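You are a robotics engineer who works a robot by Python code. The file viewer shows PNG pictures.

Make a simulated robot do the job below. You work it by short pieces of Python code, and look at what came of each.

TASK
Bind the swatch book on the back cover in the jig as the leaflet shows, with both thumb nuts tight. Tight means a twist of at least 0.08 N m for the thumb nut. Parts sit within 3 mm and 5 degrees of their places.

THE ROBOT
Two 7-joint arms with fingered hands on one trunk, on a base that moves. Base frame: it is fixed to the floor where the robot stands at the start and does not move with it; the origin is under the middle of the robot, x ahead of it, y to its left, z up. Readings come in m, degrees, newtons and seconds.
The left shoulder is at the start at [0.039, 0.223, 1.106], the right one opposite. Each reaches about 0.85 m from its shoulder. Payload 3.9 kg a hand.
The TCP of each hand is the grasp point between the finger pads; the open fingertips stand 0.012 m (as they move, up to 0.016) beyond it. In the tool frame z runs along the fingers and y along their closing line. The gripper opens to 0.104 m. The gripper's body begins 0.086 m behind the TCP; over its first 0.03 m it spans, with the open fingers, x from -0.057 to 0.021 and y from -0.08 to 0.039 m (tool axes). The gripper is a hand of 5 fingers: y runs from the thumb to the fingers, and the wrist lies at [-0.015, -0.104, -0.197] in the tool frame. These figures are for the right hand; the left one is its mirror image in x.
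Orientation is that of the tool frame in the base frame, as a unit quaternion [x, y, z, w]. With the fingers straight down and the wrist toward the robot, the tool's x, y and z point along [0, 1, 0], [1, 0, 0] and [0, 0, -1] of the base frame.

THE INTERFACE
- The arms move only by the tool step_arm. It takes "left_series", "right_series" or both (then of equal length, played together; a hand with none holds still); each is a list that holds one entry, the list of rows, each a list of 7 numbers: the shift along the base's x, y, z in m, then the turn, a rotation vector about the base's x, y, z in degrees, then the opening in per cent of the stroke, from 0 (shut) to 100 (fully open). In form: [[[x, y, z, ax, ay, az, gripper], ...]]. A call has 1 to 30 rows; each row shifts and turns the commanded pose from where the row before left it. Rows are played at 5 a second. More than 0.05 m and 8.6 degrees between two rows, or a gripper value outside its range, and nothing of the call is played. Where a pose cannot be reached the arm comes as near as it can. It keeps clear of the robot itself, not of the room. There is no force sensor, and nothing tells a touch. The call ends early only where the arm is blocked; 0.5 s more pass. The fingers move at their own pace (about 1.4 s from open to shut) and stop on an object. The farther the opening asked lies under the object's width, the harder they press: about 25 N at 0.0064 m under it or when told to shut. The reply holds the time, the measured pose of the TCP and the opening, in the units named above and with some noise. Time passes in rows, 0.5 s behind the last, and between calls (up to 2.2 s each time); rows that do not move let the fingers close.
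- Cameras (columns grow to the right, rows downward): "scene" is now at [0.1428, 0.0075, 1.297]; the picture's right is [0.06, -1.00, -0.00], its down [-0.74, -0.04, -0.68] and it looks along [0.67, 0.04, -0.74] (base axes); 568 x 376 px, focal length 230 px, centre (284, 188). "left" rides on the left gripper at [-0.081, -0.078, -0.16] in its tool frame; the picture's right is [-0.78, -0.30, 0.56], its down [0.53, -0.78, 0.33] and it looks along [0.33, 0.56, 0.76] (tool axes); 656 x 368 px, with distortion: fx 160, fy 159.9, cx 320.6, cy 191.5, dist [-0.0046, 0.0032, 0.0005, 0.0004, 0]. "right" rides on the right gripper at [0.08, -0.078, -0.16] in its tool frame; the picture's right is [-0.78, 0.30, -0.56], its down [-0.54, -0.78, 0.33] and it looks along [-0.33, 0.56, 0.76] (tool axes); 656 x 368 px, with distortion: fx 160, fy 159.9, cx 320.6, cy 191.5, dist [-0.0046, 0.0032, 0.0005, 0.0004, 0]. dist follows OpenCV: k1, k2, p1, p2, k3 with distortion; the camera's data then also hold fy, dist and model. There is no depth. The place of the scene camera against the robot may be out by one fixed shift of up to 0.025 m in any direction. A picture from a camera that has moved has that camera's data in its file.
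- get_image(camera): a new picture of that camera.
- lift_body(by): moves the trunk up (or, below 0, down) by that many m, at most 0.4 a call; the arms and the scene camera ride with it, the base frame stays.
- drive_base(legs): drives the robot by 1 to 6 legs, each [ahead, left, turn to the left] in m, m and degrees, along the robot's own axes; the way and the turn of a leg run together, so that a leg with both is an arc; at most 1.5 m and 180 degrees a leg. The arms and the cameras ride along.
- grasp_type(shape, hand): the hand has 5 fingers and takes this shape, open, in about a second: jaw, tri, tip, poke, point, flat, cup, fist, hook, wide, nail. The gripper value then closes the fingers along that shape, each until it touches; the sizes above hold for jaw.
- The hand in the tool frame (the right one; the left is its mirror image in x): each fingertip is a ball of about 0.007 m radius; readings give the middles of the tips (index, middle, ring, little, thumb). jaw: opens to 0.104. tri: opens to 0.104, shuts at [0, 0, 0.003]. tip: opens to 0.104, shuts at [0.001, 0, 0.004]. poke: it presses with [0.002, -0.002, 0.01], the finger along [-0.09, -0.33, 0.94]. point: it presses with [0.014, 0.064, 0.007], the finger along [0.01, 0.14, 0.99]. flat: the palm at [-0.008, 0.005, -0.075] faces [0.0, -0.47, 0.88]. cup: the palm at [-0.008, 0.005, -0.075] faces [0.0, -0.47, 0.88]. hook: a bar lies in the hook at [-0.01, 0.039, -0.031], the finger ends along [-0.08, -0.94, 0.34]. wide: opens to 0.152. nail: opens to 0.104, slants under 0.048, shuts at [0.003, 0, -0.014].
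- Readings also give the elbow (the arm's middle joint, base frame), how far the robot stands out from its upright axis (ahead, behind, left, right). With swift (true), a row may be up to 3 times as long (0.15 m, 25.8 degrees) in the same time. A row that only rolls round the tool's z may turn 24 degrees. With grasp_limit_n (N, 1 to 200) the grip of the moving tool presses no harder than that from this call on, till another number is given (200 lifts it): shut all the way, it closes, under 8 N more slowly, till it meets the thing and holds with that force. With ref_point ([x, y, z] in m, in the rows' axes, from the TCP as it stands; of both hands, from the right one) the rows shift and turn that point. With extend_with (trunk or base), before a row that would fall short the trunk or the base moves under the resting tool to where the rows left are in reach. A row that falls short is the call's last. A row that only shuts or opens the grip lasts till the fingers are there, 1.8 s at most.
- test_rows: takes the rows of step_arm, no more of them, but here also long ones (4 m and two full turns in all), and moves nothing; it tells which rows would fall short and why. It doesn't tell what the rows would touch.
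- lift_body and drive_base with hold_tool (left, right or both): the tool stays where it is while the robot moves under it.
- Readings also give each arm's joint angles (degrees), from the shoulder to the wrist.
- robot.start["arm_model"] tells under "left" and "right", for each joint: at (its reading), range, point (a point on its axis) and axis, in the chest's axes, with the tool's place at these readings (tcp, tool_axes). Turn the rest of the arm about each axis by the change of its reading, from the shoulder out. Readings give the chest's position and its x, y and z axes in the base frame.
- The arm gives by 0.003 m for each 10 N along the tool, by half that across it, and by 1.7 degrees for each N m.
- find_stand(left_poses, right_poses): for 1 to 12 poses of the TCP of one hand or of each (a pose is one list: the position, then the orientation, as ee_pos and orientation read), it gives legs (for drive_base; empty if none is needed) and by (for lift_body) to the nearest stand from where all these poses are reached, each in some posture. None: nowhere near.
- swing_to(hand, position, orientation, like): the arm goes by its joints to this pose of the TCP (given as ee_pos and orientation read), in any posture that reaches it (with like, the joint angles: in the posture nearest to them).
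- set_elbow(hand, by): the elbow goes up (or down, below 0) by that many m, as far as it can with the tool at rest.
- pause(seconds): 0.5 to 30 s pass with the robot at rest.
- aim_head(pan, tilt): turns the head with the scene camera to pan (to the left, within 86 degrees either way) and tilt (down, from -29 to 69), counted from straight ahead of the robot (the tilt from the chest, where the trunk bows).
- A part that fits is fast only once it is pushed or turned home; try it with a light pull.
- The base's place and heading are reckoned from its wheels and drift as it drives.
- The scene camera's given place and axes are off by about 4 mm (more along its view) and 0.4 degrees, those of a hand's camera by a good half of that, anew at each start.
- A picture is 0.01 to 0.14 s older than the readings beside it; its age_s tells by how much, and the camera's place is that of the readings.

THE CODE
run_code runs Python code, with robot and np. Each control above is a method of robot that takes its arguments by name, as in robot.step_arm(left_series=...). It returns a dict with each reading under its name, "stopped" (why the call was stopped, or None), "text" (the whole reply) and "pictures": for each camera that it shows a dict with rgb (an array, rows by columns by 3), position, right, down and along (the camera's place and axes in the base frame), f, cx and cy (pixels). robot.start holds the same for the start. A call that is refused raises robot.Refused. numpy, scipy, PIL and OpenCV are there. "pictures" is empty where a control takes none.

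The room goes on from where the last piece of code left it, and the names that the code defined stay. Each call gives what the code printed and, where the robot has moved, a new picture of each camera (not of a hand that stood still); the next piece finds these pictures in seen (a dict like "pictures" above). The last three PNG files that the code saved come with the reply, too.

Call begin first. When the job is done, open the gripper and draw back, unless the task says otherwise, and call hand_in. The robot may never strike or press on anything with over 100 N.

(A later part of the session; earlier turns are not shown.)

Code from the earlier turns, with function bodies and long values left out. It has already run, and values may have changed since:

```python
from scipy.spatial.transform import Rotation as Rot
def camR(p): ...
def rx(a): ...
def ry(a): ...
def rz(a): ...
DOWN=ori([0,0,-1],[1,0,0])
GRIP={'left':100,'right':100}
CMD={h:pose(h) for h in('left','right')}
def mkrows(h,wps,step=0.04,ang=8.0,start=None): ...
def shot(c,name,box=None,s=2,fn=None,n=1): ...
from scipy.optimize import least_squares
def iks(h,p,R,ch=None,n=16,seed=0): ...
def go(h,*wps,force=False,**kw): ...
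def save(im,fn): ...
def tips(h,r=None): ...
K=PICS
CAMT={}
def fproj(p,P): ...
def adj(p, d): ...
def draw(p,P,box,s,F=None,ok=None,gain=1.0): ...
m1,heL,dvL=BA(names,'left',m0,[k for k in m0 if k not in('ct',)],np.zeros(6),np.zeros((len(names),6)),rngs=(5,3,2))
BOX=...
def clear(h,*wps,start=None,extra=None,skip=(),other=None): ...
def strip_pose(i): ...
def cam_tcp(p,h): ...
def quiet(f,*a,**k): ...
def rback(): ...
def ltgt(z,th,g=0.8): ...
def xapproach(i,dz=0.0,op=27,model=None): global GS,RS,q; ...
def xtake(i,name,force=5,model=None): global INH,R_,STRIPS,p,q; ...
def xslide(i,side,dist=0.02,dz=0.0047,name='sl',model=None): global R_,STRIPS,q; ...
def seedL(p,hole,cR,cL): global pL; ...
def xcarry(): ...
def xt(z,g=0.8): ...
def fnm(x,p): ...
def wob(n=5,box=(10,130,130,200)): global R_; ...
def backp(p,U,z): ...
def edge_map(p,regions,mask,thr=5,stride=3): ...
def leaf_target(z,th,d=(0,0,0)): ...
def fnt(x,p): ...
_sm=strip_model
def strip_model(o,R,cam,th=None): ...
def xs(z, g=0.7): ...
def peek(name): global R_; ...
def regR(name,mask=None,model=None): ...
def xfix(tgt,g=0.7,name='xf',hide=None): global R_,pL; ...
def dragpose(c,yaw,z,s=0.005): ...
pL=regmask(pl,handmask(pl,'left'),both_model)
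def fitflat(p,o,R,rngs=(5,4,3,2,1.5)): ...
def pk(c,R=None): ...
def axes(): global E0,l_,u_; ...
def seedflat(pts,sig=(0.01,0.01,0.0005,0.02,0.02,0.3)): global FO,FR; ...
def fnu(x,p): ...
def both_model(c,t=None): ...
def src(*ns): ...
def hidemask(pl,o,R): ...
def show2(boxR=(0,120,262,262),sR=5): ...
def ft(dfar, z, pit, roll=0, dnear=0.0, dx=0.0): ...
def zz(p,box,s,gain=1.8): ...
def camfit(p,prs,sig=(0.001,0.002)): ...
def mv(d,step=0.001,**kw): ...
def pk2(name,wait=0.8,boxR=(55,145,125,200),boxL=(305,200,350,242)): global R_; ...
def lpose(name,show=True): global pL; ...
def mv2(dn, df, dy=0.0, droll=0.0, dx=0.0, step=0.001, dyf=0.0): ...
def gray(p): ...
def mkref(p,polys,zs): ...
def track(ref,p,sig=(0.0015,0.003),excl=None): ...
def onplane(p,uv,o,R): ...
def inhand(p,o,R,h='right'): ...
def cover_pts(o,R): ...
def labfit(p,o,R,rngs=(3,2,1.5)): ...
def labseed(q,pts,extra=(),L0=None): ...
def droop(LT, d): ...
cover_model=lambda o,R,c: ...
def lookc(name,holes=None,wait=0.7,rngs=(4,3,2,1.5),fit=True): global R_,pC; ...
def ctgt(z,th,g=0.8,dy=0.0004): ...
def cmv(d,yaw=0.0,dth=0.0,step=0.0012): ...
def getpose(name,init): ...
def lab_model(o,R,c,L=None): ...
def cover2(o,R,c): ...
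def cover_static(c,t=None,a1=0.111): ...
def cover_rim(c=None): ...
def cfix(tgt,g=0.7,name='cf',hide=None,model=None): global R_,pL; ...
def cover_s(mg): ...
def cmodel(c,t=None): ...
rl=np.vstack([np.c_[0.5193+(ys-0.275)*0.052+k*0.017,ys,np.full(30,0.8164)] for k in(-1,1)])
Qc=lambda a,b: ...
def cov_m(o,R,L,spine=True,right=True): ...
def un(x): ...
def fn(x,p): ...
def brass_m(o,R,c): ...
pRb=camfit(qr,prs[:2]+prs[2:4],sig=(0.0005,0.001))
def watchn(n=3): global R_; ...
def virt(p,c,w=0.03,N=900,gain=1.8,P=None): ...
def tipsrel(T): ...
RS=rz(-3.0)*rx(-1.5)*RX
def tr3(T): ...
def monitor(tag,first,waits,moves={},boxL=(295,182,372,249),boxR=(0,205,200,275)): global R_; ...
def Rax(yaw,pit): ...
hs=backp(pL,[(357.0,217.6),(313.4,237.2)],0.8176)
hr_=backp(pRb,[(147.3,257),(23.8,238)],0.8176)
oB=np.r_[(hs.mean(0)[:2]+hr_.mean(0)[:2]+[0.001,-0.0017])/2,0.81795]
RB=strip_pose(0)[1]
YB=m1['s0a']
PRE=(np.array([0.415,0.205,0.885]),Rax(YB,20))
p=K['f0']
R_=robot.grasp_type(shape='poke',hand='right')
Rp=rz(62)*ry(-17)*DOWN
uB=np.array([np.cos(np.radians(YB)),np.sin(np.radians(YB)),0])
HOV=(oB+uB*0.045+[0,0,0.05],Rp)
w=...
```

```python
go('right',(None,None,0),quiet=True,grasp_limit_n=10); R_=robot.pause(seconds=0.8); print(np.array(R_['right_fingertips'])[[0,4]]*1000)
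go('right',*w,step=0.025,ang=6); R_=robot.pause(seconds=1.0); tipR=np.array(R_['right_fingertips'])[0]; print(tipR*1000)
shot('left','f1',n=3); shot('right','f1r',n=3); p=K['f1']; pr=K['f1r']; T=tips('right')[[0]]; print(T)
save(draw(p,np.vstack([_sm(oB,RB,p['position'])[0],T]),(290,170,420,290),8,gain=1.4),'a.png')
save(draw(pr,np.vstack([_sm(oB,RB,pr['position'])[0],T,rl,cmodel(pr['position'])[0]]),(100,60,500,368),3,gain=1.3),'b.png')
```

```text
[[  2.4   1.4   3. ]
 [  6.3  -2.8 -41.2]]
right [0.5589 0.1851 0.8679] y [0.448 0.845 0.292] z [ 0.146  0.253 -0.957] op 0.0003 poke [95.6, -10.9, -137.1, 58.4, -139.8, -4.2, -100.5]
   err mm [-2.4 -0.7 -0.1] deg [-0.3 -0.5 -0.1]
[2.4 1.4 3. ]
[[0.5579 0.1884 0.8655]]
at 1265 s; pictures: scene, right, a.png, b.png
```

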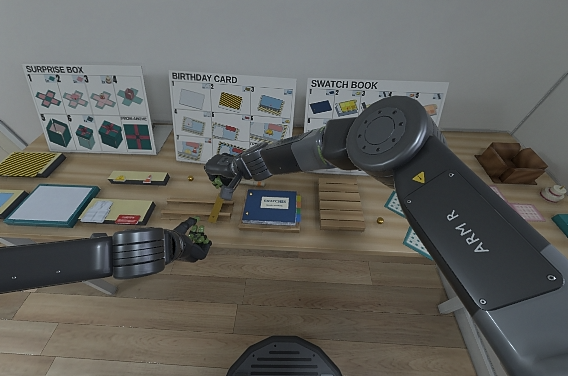

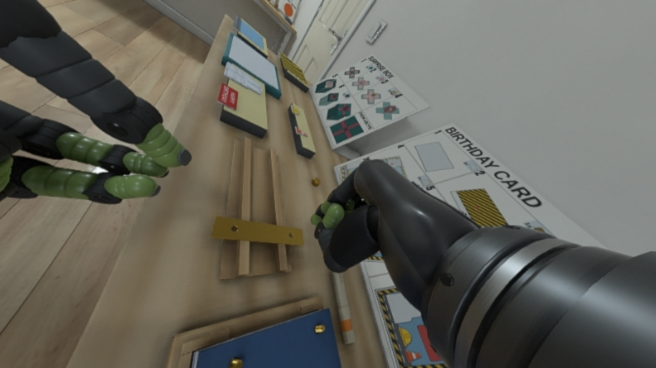

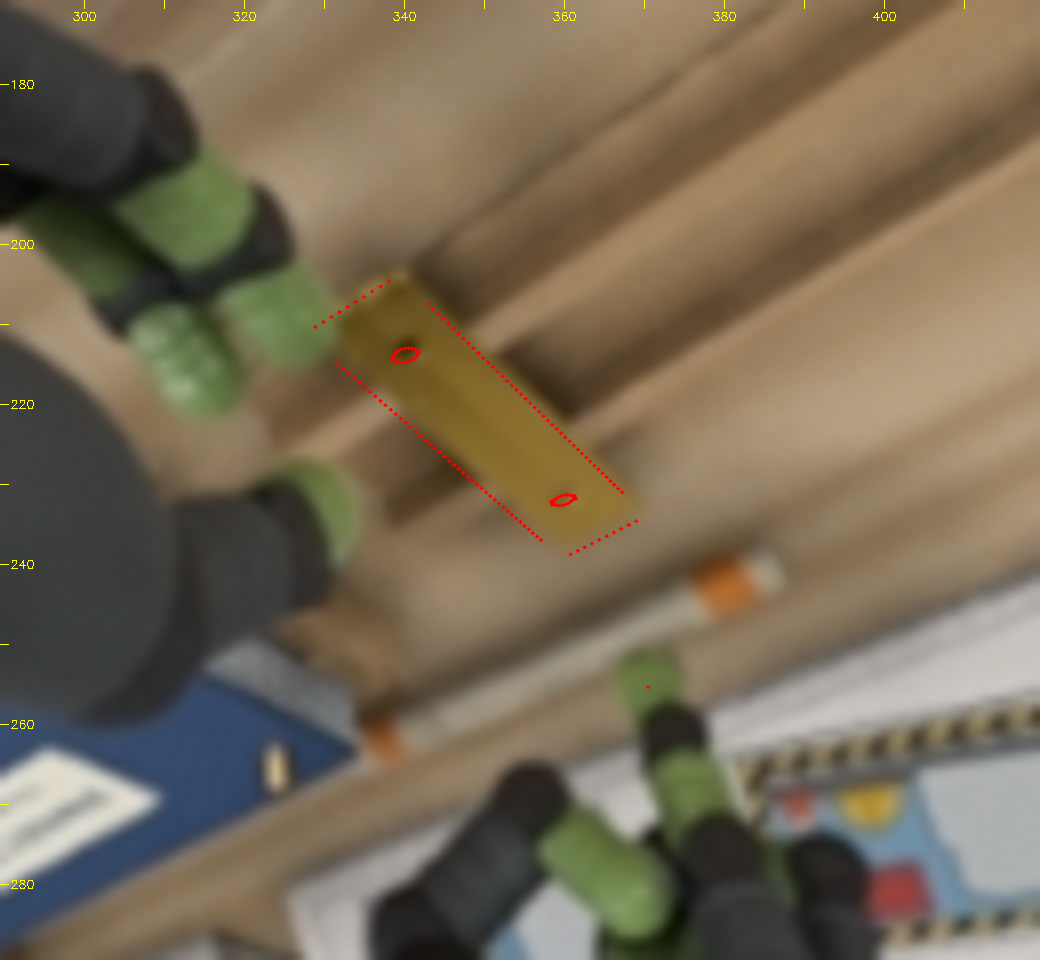

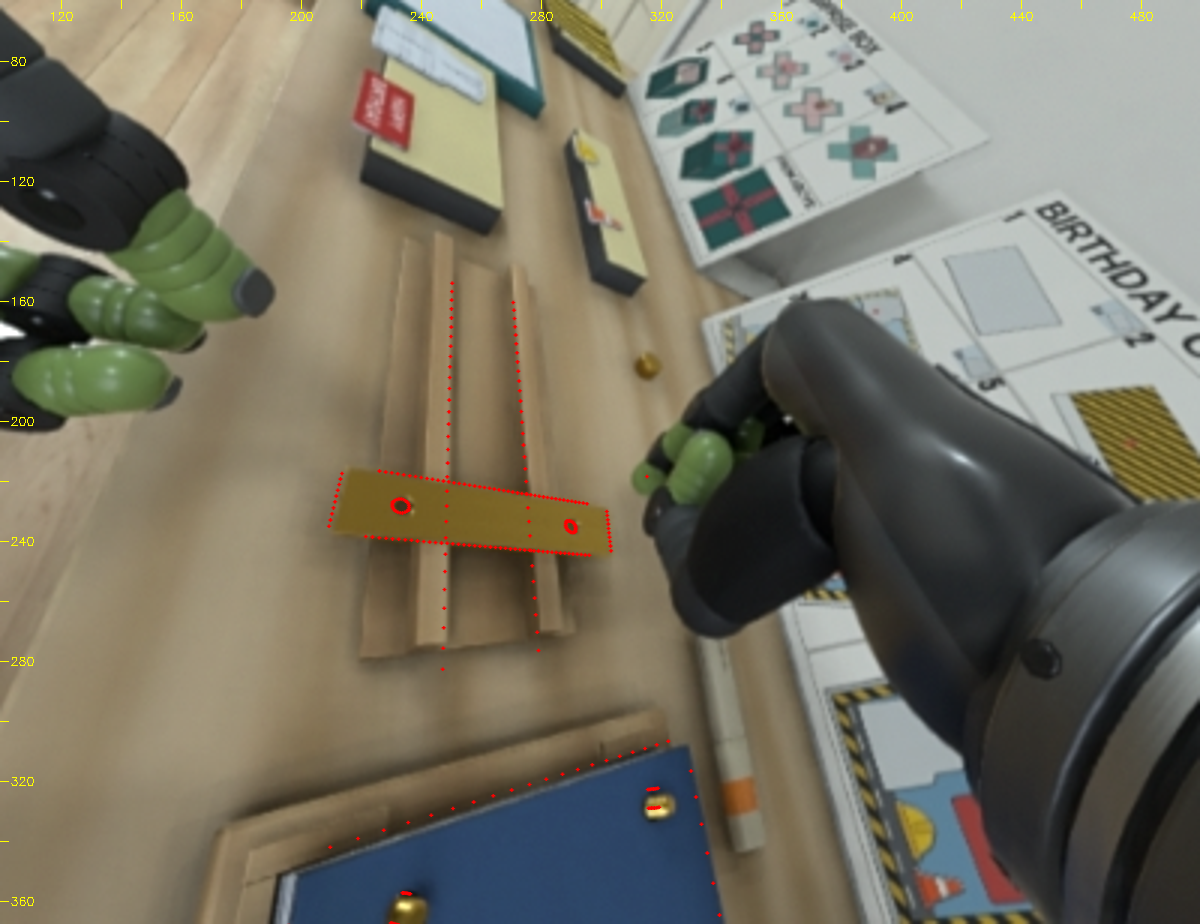

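```python
def ballR(c): return np.array(c)-Rp.apply(tipR),Rp
CMD['right']=(CMD['right'][0]+[-0.002,-0.0005,0],CMD['right'][1])
B0=oB+uB*0.044+[0,0,0.0073]
go('right',ballR(B0+[0,0,0.015]),step=0.008,quiet=True); go('right',ballR(B0+[0,0,0.004]),step=0.003); R_=robot.pause(seconds=0.8); print((tips('right')[0]-B0)*1000)
def two(name,body=None,boxL=(300,185,400,265),boxR=(195,190,345,275),sL=8,sR=8):
    shot('left',name,n=3); shot('right',name+'r',n=3); p=K[name]; pr=K[name+'r']; o,R=body or (oB,RB); T=np.vstack([tips('right')[[0]],tips('left')[[0,1,4]]])
    save(draw(p,np.vstack([_sm(o,R,p['position'])[0],T]),boxL,sL,gain=1.4),'a.png'); save(draw(pr,np.vstack([_sm(o,R,pr['position'])[0],T]),boxR,sR,gain=1.4),'b.png')
two('f2')
```

```text
right [0.5598 0.1823 0.8297] y [0.448 0.845 0.292] z [ 0.149  0.251 -0.956] op 0.0003 poke [89.2, -11.3, -136.6, 52.9, -141.3, -5.1, -103.2]
   err mm [-1.5 -0.5 -2. ] deg [-0.4 -0.7 -0.2]
[-1.3984 -0.7962  2.1563]
at 1268 s; pictures: scene, right, a.png, b.png
```

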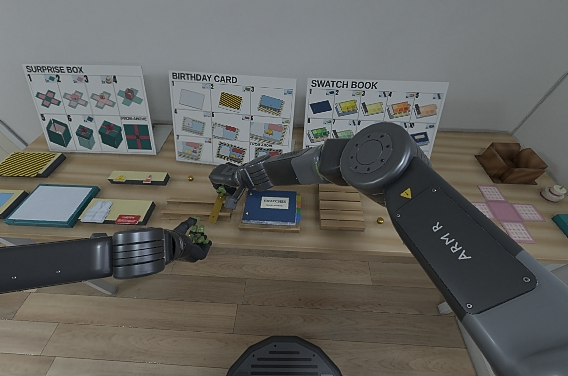

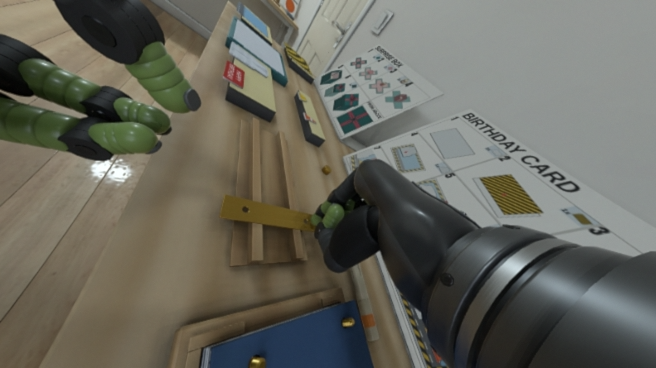

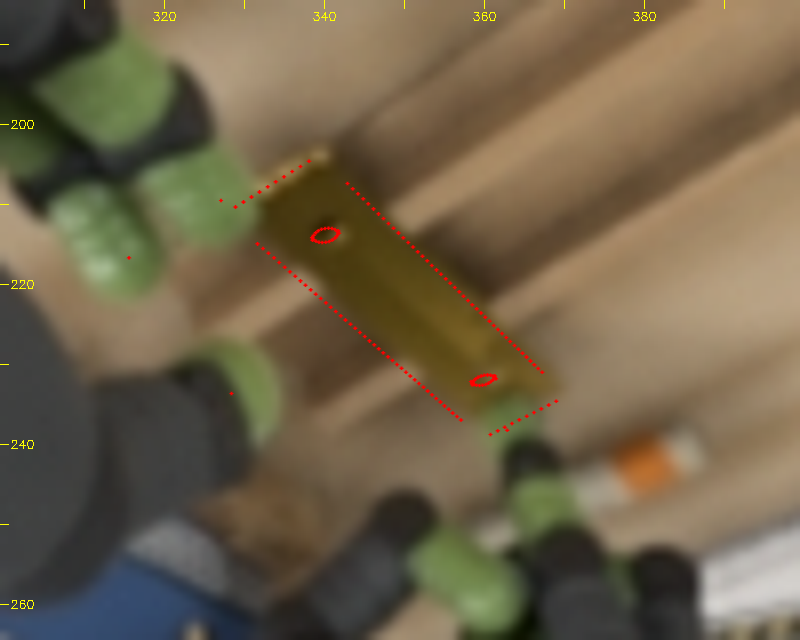

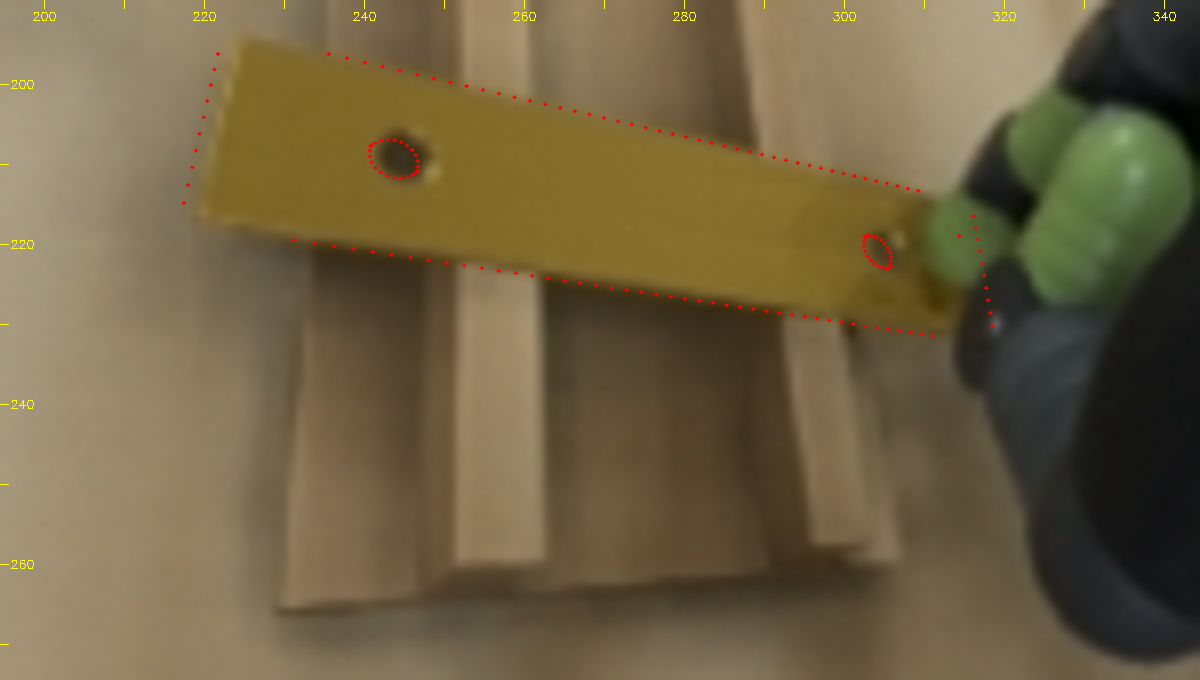

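```python
PIV=np.array([0.5193+(0.188-0.275)*0.052+0.025,0.188,0.8164]); AXR=np.array([0.052,1,0])/np.hypot(0.052,1)
def tilted(th): D=Rot.from_rotvec(AXR*np.radians(th)); return PIV+D.apply(oB-PIV),D*RB
go('right',ballR(B0+[0.0015,0.0005,-0.0015]),step=0.001); R_=robot.pause(seconds=0.8); print((tips('right')[0]-B0)*1000)
two('f3',tilted(9))
```

```text
right [0.5629 0.183  0.8269] y [0.45  0.844 0.292] z [ 0.15   0.251 -0.956] op 0.0003 poke [88.5, -12.0, -137.4, 51.3, -141.2, -6.0, -102.9]
   err mm [ 0.  -0.3  0.7] deg [-0.4 -0.7 -0.3]
[ 1.6306 -0.2898 -2.2045]
at 1270 s; pictures: scene, right, a.png, b.png
```

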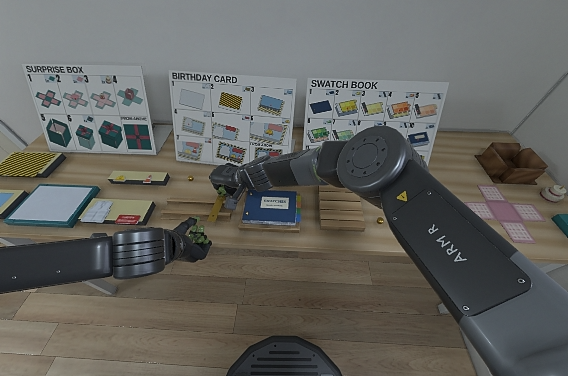

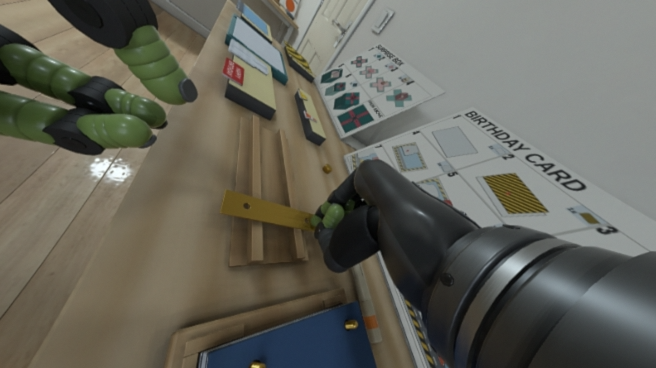

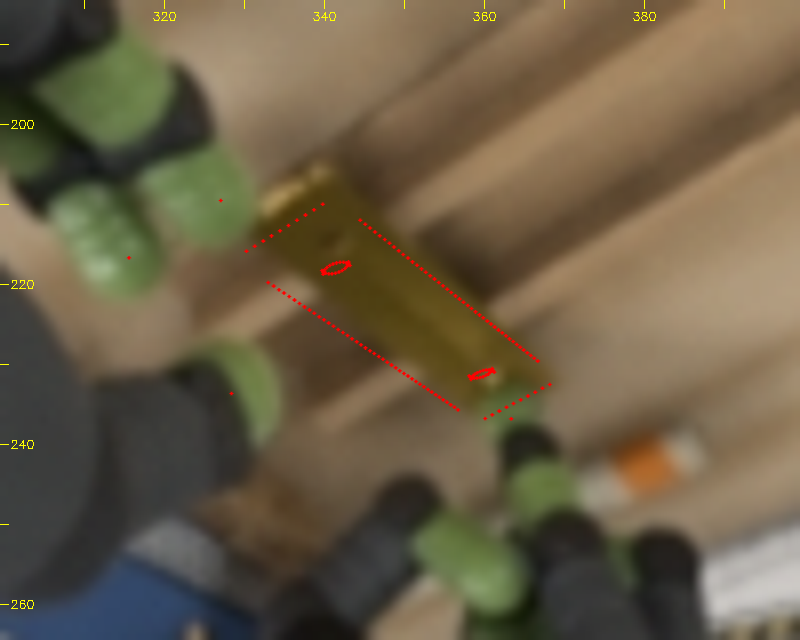

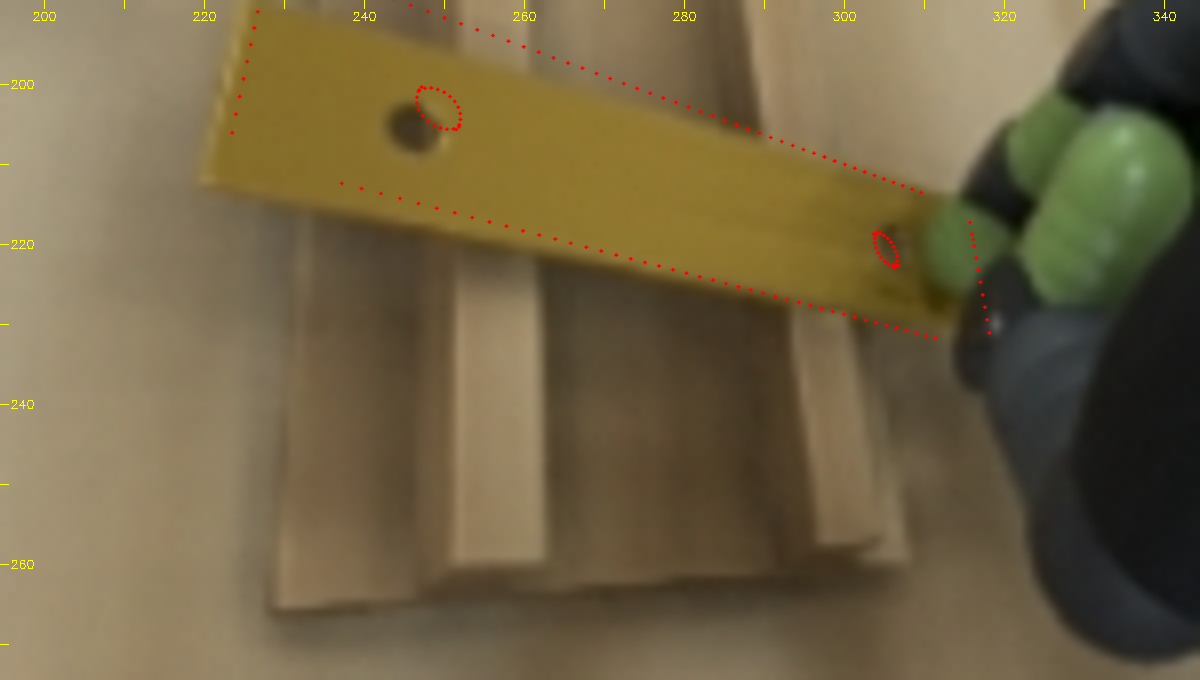

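```python
go('right',ballR(B0+[0.0028,0.0003,-0.008]),step=0.0008); R_=robot.pause(seconds=0.8); print((tips('right')[0]-B0)*1000)
two('f4',tilted(20),boxR=(205,160,345,260))
```

```text
right [0.563  0.184  0.8192] y [0.45  0.844 0.292] z [ 0.15   0.251 -0.956] op 0.0003 poke [87.3, -12.2, -137.5, 50.0, -141.4, -6.4, -103.3]
   err mm [-1.2  0.9 -0.5] deg [-0.4 -0.7 -0.3]
[ 1.6209  0.695  -9.5045]
at 1273 s; pictures: scene, right, a.png, b.png
```

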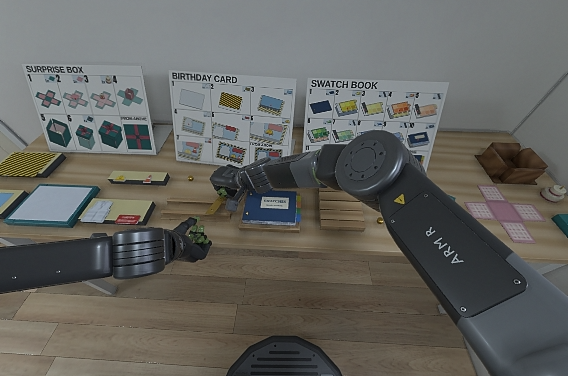

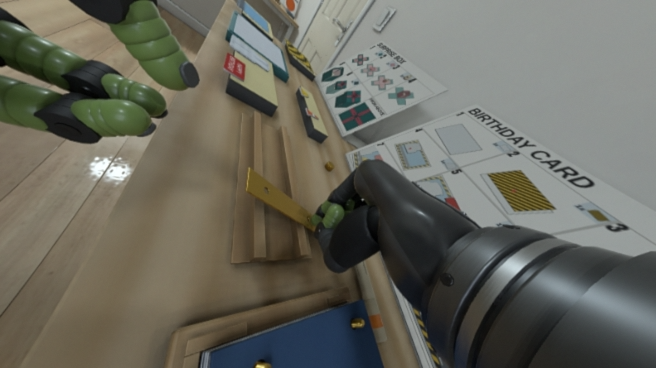

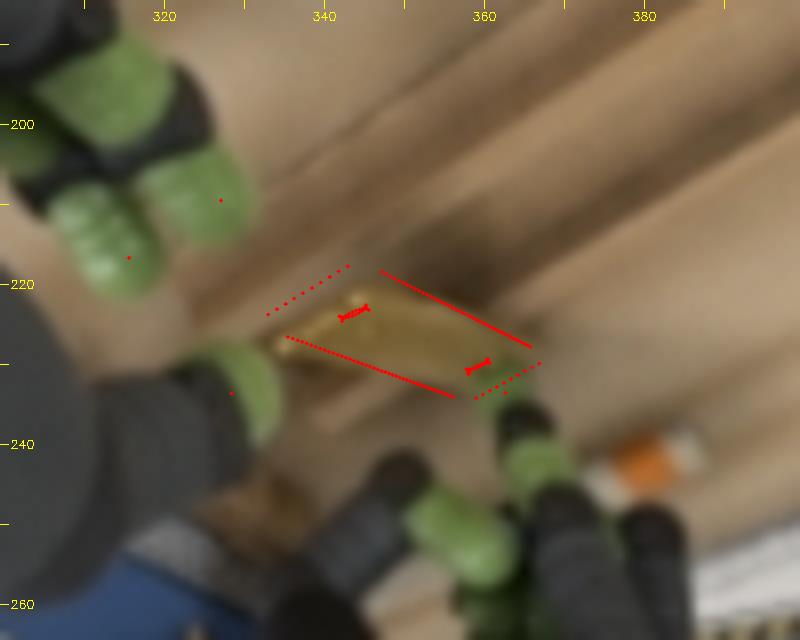

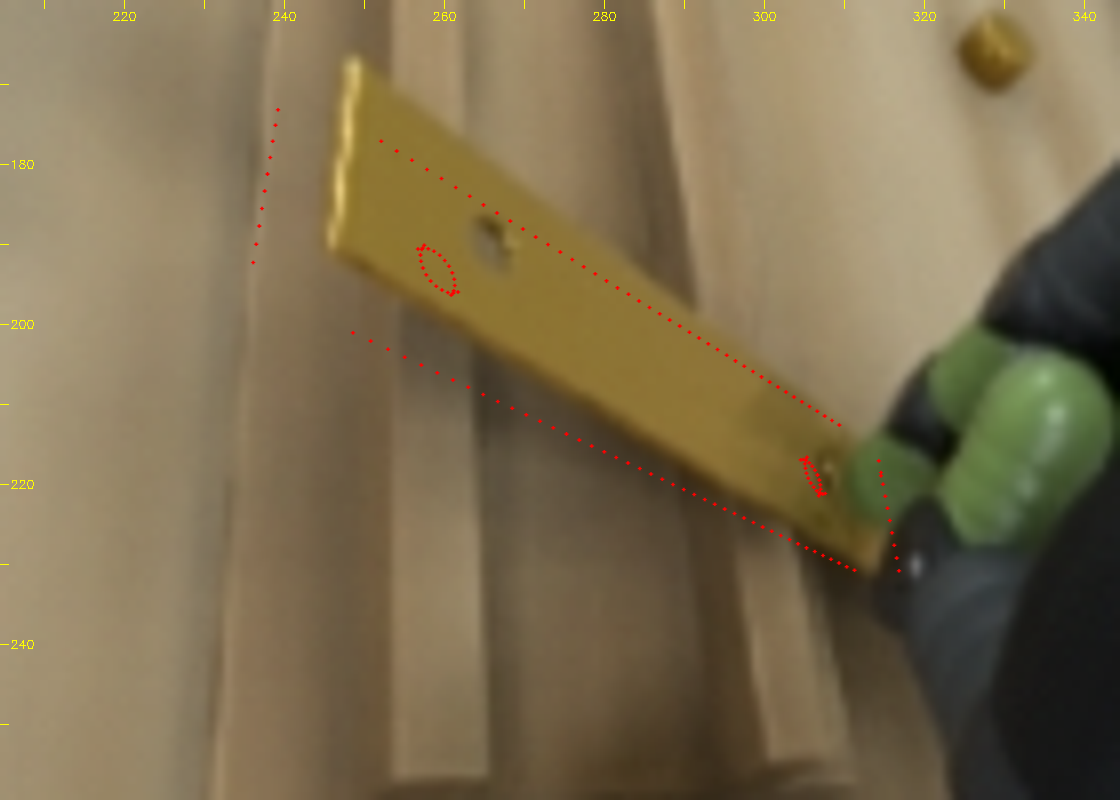

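```python
def fit2(o,R,prs,sig=(0.003,0.002,0.003,0.02,0.15,0.04)):
    def f(x):
        Rr=Rot.from_rotvec(x[3:])*R
        return np.r_[np.concatenate([(fproj(q,[o+x[:3]+Rr.apply(Q)])[0]-U)/0.5 for q,Q,U in prs]),x/np.array(sig)]
    s=least_squares(f,np.zeros(6),x_scale=1e-3); print('res',s.fun[:-6].round(1)); o,R=o+s.x[:3],Rot.from_rotvec(s.x[3:])*R
    u=R.apply([0,1,0]); print('centre',o,'pitch',round(np.degrees(-np.arcsin(u[2])),1),'yaw',round(np.degrees(np.arctan2(u[1],u[0])),1),'roll',round(np.degrees(np.arcsin(R.apply([1,0,0])[2])),1),'near end',o-u*0.055); return o,R
# camera corrections from the flat strip (picture f2)
def dcam(p,q): # correction of p -> q as an adj vector
    C=camR(p); return np.r_[C.T@(q['position']-p['position']),Rot.from_matrix(C.T@camR(q)).as_rotvec()]
Qb=lambda a,b:oB+RB.apply([a,b,0])
dR_=dcam(K['f2r'],camfit(K['f2r'],[(Qb(0,-0.035),(245.3,209.4)),(Qb(0,0.035),(305.3,220.5)),(Qb(-0.012,-0.055),(224.7,194)),(Qb(0.012,-0.055),(220,216.6))],sig=(0.001,0.003)))
dL_=dcam(K['f2'],camfit(K['f2'],[(Qb(0,-0.035),(340.6,213.7)),(Qb(-0.012,-0.055),(340.6,204)),(Qb(-0.012,0.055),(369.6,233.3))],sig=(0.001,0.003)))
pl,pr=adj(K['f4'],dL_),adj(K['f4r'],dR_)
oT_,RT_=fit2(*tilted(26),[(pr,(-0.012,-0.055,0),(249.6,166.5)),(pr,(0.012,-0.055,0),(247,190.3)),(pr,(0,-0.035,0),(266,190)),(pr,(0,0.035,0),(307.7,218.6)),(pl,(-0.012,-0.055,0),(344.5,222.3)),(pl,(0.012,-0.055,0),(335,228.5))])
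def pinchpose(o,R,back=0.0,s=-0.049):
    M=R.as_matrix(); Rg=Rot.from_matrix(np.stack([M[:,0],-M[:,2],M[:,1]],1))   # x right, y down, z along
    c=o+M@[0,s-back,-0.00075]; return c-Rg.apply([0.0,0.0,0.0035]),Rg
t=pinchpose(oT_,RT_,0.03); print(t[0],(t[1]*CMD['left'][1].inv()).as_rotvec(degrees=True))
clear('left',t,pinchpose(oT_,RT_,0.0),other=CMD['right'],skip=('strips',))
```

```text
camfit [-0.67 -0.41 -1.45 -0.08 -1.29  1.07] [ 1.  -0.5  0.3  0.6 -0.2 -0.7 -1.1  0.5]
camfit [-0.77  0.36 -0.47 -1.8  -0.08 -0.52] [-0.  -0.1 -1.9 -0.1  1.7  0.6]
res [-1.1 -0.  -0.5  0.2  1.   0.8 -0.3 -0.3  4.1 -0.9 -2.1  1.9]
centre [0.5192 0.1908 0.8293] pitch 24.7 yaw -6.6 roll 1.4 near end [0.4695 0.1965 0.8522]
[0.4444 0.1994 0.863 ] [-0.8174  4.8154  0.7817]
clear {'table': (0.019, 1, 1), 'hand': (0.019, 1, 5)}
at 1273 s; pictures: none, as the robot has not moved
```

```python
t=pinchpose(oT_,RT_,0.035); go('left',t,step=0.01,quiet=True)
t=pinchpose(oT_,RT_,0.02); go('left',t,step=0.005); R_=robot.pause(seconds=0.8)
shot('left','f5',n=3); shot('right','f5r',n=3); pr=adj(K['f5r'],dR_); pl=K['f5']; T=tips('left')[[0,1,4]]
print('tips in strip frame',(RT_.inv().apply(T-oT_)*1000).round(1).tolist())
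save(draw(pl,np.vstack([_sm(oT_,RT_,pl['position'])[0],T]),(290,185,380,255),10,gain=1.4),'a.png'); save(draw(pr,np.vstack([_sm(oT_,RT_,pr['position'])[0],T]),(150,110,330,250),7,gain=1.4),'b.png')
```

```text
left [0.4525 0.201  0.8582] y [-0.429  0.02  -0.903] z [ 0.898 -0.101 -0.428] op 0.0139 tri [67.8, 56.5, -94.0, 124.0, 38.7, -66.6, -106.6]
   err mm [-1.   2.6 -0.7] deg [-0.   0.7  0.2]
tips in strip frame [[-11.7, -69.8, -15.7], [6.7, -69.6, -15.7], [-3.1, -70.5, 12.5]]
at 1277 s; pictures: scene, left, a.png, b.png
```

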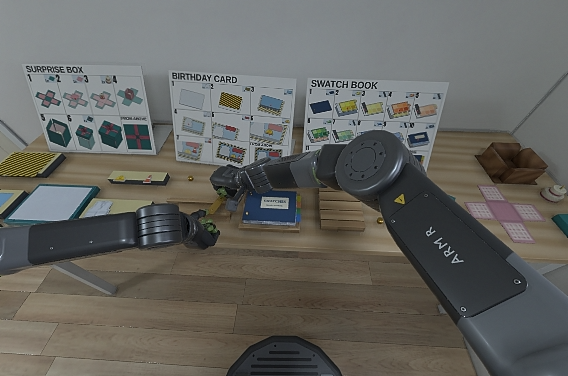

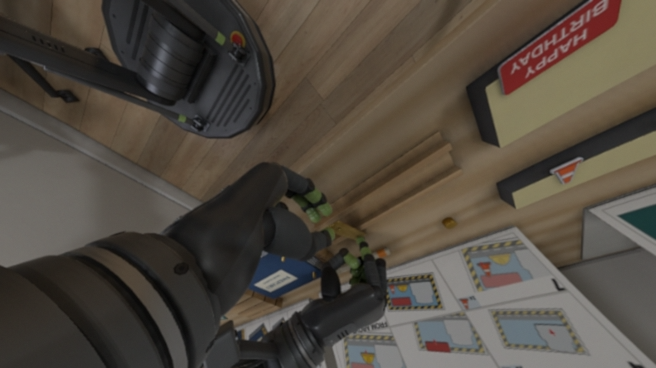

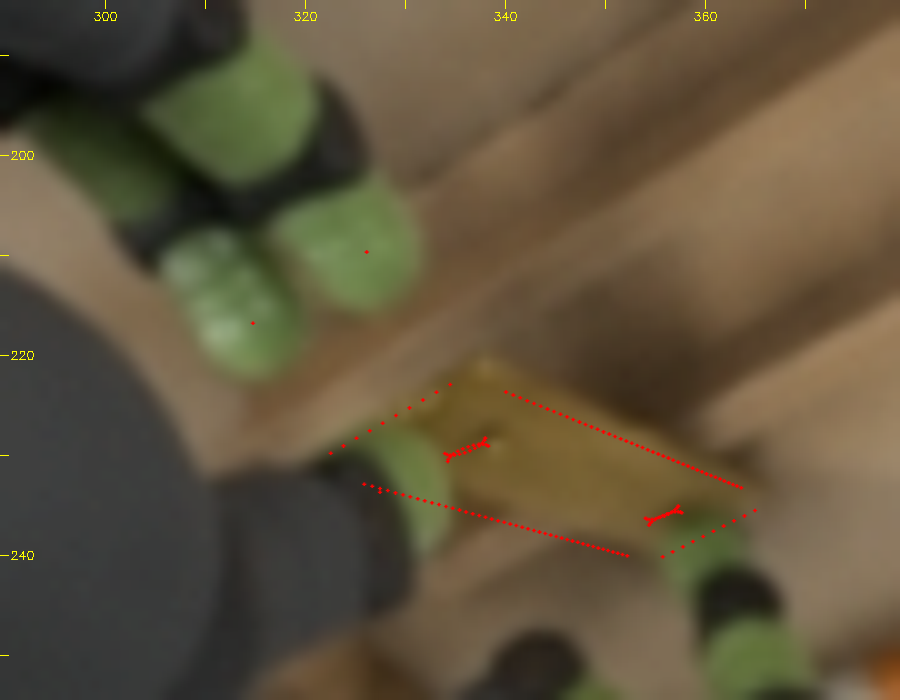

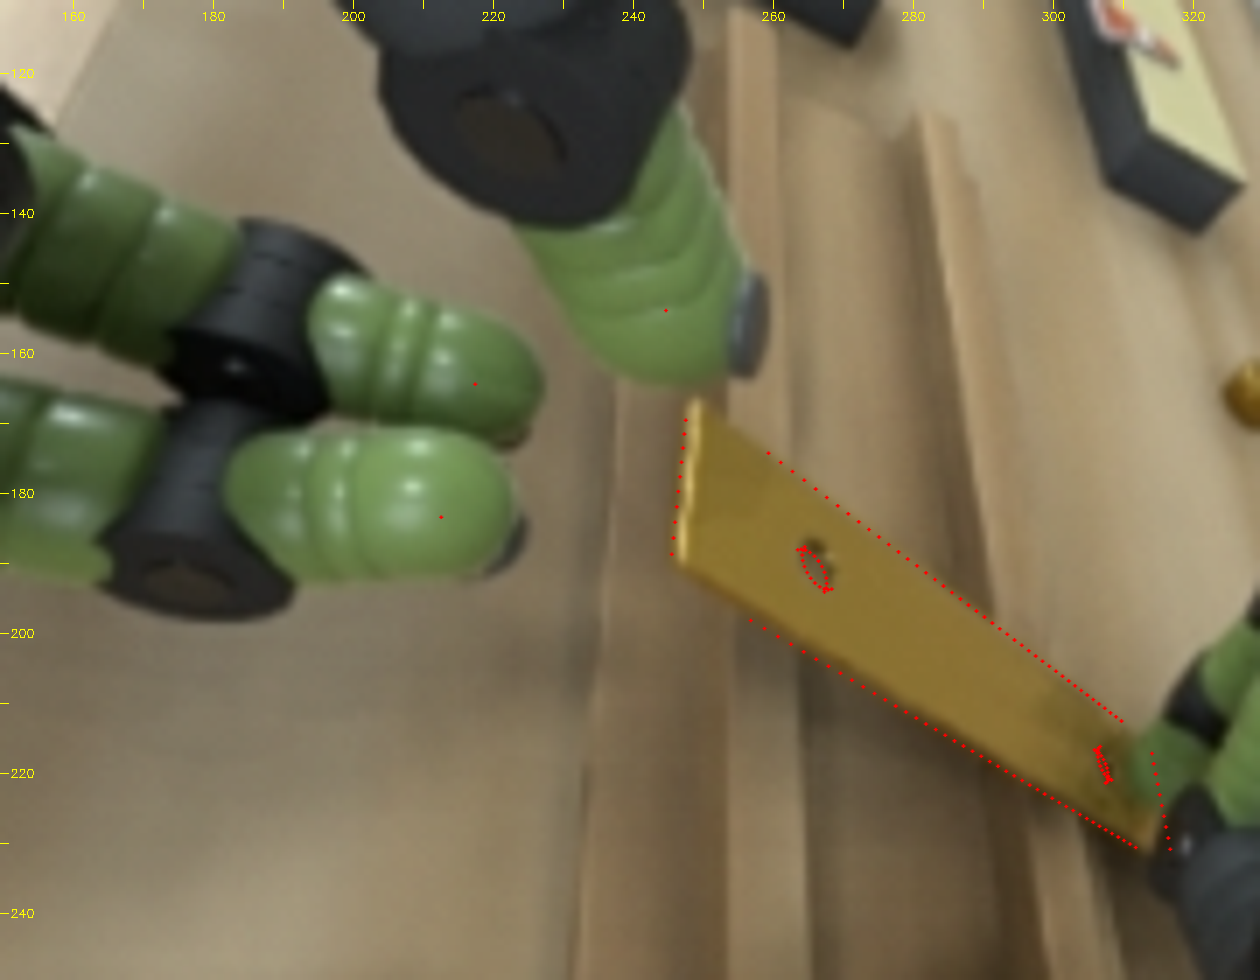

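```python
TIPS12=np.array([[-0.0088,0.0137,0.0040],[0.0092,0.0137,0.0037],[0.0,-0.0140,0.0030]])
print((np.array(R_['left_fingertips'])[[0,1,4]]*1000).round(1),fproj(pl,(lambda a,B:a+B.apply(TIPS12))(*cam_tcp(pl,'left'))))
def solveHS(pl,pr,o,R,balls,ptsR,ptsL,tipsT):
    def un(x): q=adj(pl,x[:6]); return q,o+x[6:9],Rot.from_rotvec(x[9:12])*R
    def f(x):
        q,o_,R_2=un(x); a,B=cam_tcp(q,'left')
        r=[((fproj(pr,a+B.apply(tipsT))-np.array(balls))/0.9).ravel()]
        r+=[(fproj(pr,[o_+R_2.apply(Q)])[0]-U)/0.5 for Q,U in ptsR]+[(fproj(q,[o_+R_2.apply(Q)])[0]-U)/0.5 for Q,U in ptsL]
        return np.r_[np.concatenate(r),x/np.array([0.0015]*3+[0.004]*3+[0.002,0.002,0.002,0.02,0.05,0.03])]
    s=least_squares(f,np.zeros(12),x_scale=1e-3); print('res',s.fun[:-12].round(1),(s.x*1000).round(1)); q,o_,R_2=un(s.x); a,B=cam_tcp(q,'left')
    print('tips in strip frame',(R_2.inv().apply(a+B.apply(tipsT)-o_)*1000).round(1).tolist()); return (a,B),(o_,R_2)
H_,S_=solveHS(pl,pr,oT_,RT_,[(217,162),(211.5,181.5),(244,152)],[((-0.012,-0.055,0),(249.8,166.5)),((0.012,-0.055,0),(247.6,190.2)),((0,-0.035,0),(266.3,190)),((0,0.035,0),(307.7,218.6))],[((-0.012,-0.055,-0.0007),(337.8,220.8)),((-0.012,0.055,0),(365.5,234))],TIPS12)
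print(S_[0],S_[1].apply([0,1,0]),(H_[0]-CMD['left'][0])*1000)
```

```text
[[ -8.9  13.8   3.8]
 [  9.5  13.9   3.9]
 [ -0.2 -14.3   2.7]] [[325.1204 208.9316]
 [313.7582 215.9428]
 [326.1208 232.7978]]
res [-0.5  0.8 -0.3 -0.5 -0.6  0.2  0.4  0.1 -0.6 -0.8  1.2  0.4 -0.2  0.2 -1.4 -0.6  0.5 -0.2] [  0.5   1.1  -0.1  -1.1   1.5  -0.9   1.1   0.8  -1.3  -0.7  -3.2 -15.9]
tips in strip frame [[-9.6, -72.6, -13.9], [8.4, -72.6, -13.7], [-1.0, -73.3, 13.9]]
[0.5202 0.1916 0.828 ] [ 0.9021 -0.1193 -0.4147] [-2.016   3.1689  0.7187]
at 1277 s; pictures: none, as the robot has not moved
```

```python
oT_,RT_=S_; a,B=CMD['left']
go('left',(a+RT_.apply([0.0007,0.022,-0.0007]),B),step=0.003,quiet=True); R_=robot.pause(seconds=0.8)
shot('left','f6',n=3); shot('right','f6r',n=3); pr=adj(K['f6r'],dR_); pl=K['f6']; T=tips('left')[[0,1,4]]
print('tips in strip frame (raw)',(RT_.inv().apply(T-oT_)*1000).round(1).tolist())
save(draw(pl,np.vstack([_sm(oT_,RT_,pl['position'])[0],T]),(290,185,380,255),10,gain=1.4),'a.png'); save(draw(pr,np.vstack([_sm(oT_,RT_,pr['position'])[0],T]),(190,130,330,250),8,gain=1.4),'b.png')
```

```text
tips in strip frame (raw) [[-8.2, -49.8, -15.2], [10.2, -49.4, -15.1], [0.7, -49.7, 12.9]]
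at 1279 s; pictures: scene, left, a.png, b.png
```

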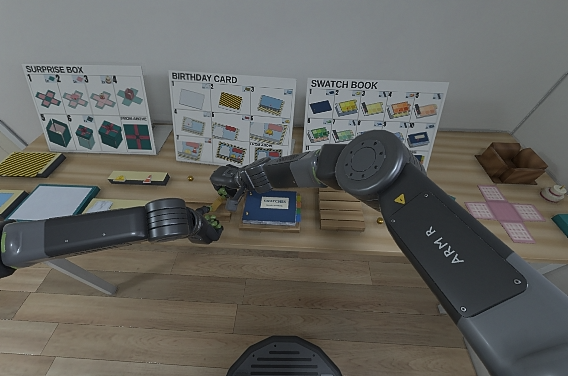

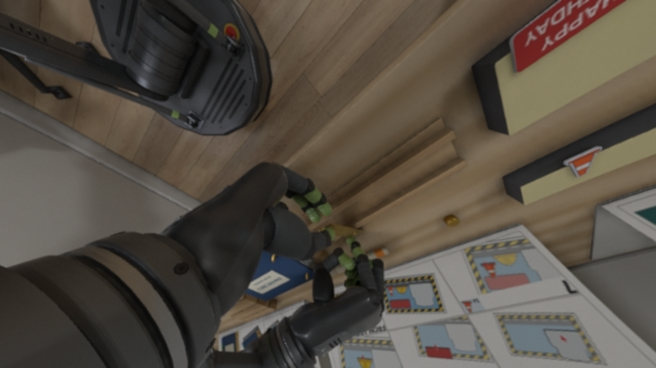

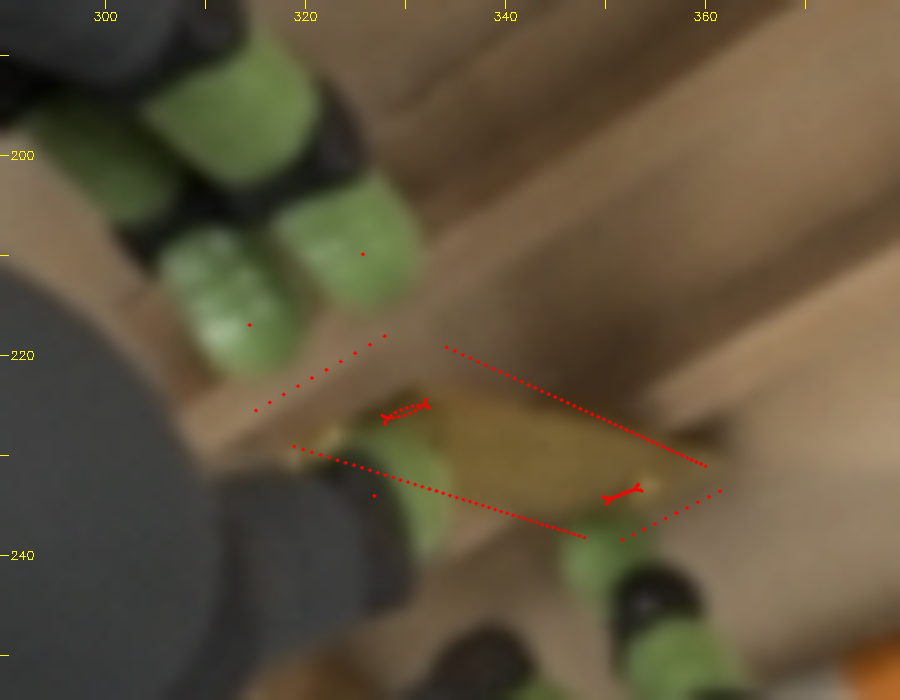

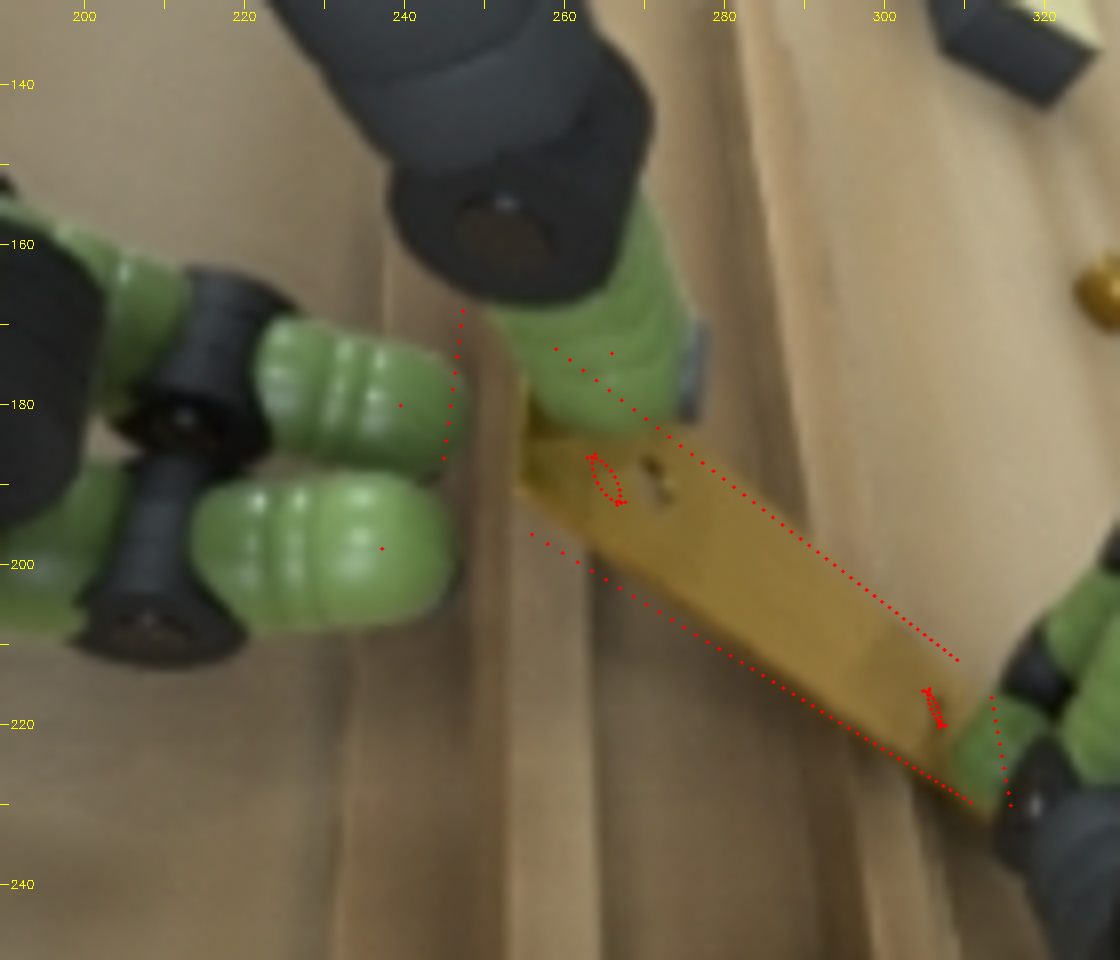

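```python
pl=shot('left','g0',n=3); pr=shot('right','g0r',n=3); ps=shot('scene','g0s',n=2)
save(zz(pl,(250,150,410,290),6,1.5),'a.png'); save(zz(pr,(200,130,360,250),6,1.5),'b.png'); save(zz(ps,(120,100,360,300),4,1.2),'c.png')
print(tips('left').round(4)); print(tips('right').round(4)); print(R_['left_gripper'] if 'left_gripper' in R_ else [k for k in R_])
print(TIPS12, dR_, oT_, RT_.as_matrix())
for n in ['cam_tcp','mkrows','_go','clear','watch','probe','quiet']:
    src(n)
```

```text
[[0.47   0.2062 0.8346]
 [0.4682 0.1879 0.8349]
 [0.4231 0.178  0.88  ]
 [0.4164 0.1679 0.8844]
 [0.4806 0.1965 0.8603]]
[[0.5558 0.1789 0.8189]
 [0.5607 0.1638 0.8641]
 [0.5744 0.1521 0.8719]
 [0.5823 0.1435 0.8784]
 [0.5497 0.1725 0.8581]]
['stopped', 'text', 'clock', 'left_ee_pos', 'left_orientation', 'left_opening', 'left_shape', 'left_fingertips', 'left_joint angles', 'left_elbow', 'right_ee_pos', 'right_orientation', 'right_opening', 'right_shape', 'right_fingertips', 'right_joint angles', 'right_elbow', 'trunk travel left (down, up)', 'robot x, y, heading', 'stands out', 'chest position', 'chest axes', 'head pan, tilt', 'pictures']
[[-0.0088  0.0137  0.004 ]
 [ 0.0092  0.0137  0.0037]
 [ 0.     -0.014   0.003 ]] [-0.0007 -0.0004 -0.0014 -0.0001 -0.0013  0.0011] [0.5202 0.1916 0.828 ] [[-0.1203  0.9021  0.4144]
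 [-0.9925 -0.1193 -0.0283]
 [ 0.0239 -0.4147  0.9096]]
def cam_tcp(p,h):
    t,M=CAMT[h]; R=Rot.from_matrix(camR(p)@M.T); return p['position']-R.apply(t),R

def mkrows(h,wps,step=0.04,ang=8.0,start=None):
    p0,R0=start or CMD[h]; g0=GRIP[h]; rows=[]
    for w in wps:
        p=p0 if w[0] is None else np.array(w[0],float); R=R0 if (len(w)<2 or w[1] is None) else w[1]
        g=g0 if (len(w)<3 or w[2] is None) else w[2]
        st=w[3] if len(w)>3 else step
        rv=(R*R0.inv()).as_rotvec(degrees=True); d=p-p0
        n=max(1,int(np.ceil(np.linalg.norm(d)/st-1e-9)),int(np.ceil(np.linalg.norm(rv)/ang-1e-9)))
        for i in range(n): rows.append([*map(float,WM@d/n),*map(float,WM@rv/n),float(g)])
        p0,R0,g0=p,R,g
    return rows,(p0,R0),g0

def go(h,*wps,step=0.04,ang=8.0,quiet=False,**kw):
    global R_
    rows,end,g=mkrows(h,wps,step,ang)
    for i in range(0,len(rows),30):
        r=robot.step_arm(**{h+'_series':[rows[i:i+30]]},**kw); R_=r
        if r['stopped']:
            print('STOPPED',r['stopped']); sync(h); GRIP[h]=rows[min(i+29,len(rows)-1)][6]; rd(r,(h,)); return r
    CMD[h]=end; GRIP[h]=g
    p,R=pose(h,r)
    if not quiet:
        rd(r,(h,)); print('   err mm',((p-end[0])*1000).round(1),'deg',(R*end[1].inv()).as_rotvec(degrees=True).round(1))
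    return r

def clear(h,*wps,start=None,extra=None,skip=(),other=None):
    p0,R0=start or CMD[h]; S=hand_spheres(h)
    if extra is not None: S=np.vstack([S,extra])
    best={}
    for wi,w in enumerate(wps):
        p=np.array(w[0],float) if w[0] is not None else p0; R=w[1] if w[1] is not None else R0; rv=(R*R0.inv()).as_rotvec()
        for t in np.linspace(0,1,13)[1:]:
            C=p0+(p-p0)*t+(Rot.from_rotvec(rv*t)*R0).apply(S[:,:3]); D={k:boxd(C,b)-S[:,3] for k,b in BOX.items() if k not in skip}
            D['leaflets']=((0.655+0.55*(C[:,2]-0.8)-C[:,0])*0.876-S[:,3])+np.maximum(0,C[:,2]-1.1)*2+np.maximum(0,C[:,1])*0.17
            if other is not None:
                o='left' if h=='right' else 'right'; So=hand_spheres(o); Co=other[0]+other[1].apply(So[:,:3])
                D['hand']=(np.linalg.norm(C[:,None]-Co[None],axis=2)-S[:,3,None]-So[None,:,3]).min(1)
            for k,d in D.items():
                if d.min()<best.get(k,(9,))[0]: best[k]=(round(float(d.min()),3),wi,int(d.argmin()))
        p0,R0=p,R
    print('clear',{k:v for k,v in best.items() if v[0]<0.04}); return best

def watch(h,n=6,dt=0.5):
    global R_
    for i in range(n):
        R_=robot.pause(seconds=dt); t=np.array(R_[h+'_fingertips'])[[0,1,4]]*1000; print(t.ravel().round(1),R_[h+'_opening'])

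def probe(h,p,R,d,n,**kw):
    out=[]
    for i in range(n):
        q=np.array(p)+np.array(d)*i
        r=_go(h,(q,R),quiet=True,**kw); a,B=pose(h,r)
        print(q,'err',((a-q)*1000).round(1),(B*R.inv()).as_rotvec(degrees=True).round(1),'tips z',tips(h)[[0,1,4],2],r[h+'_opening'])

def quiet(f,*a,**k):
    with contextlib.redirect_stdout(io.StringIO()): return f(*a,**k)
at 1279 s; pictures: a.png, b.png, c.png
```

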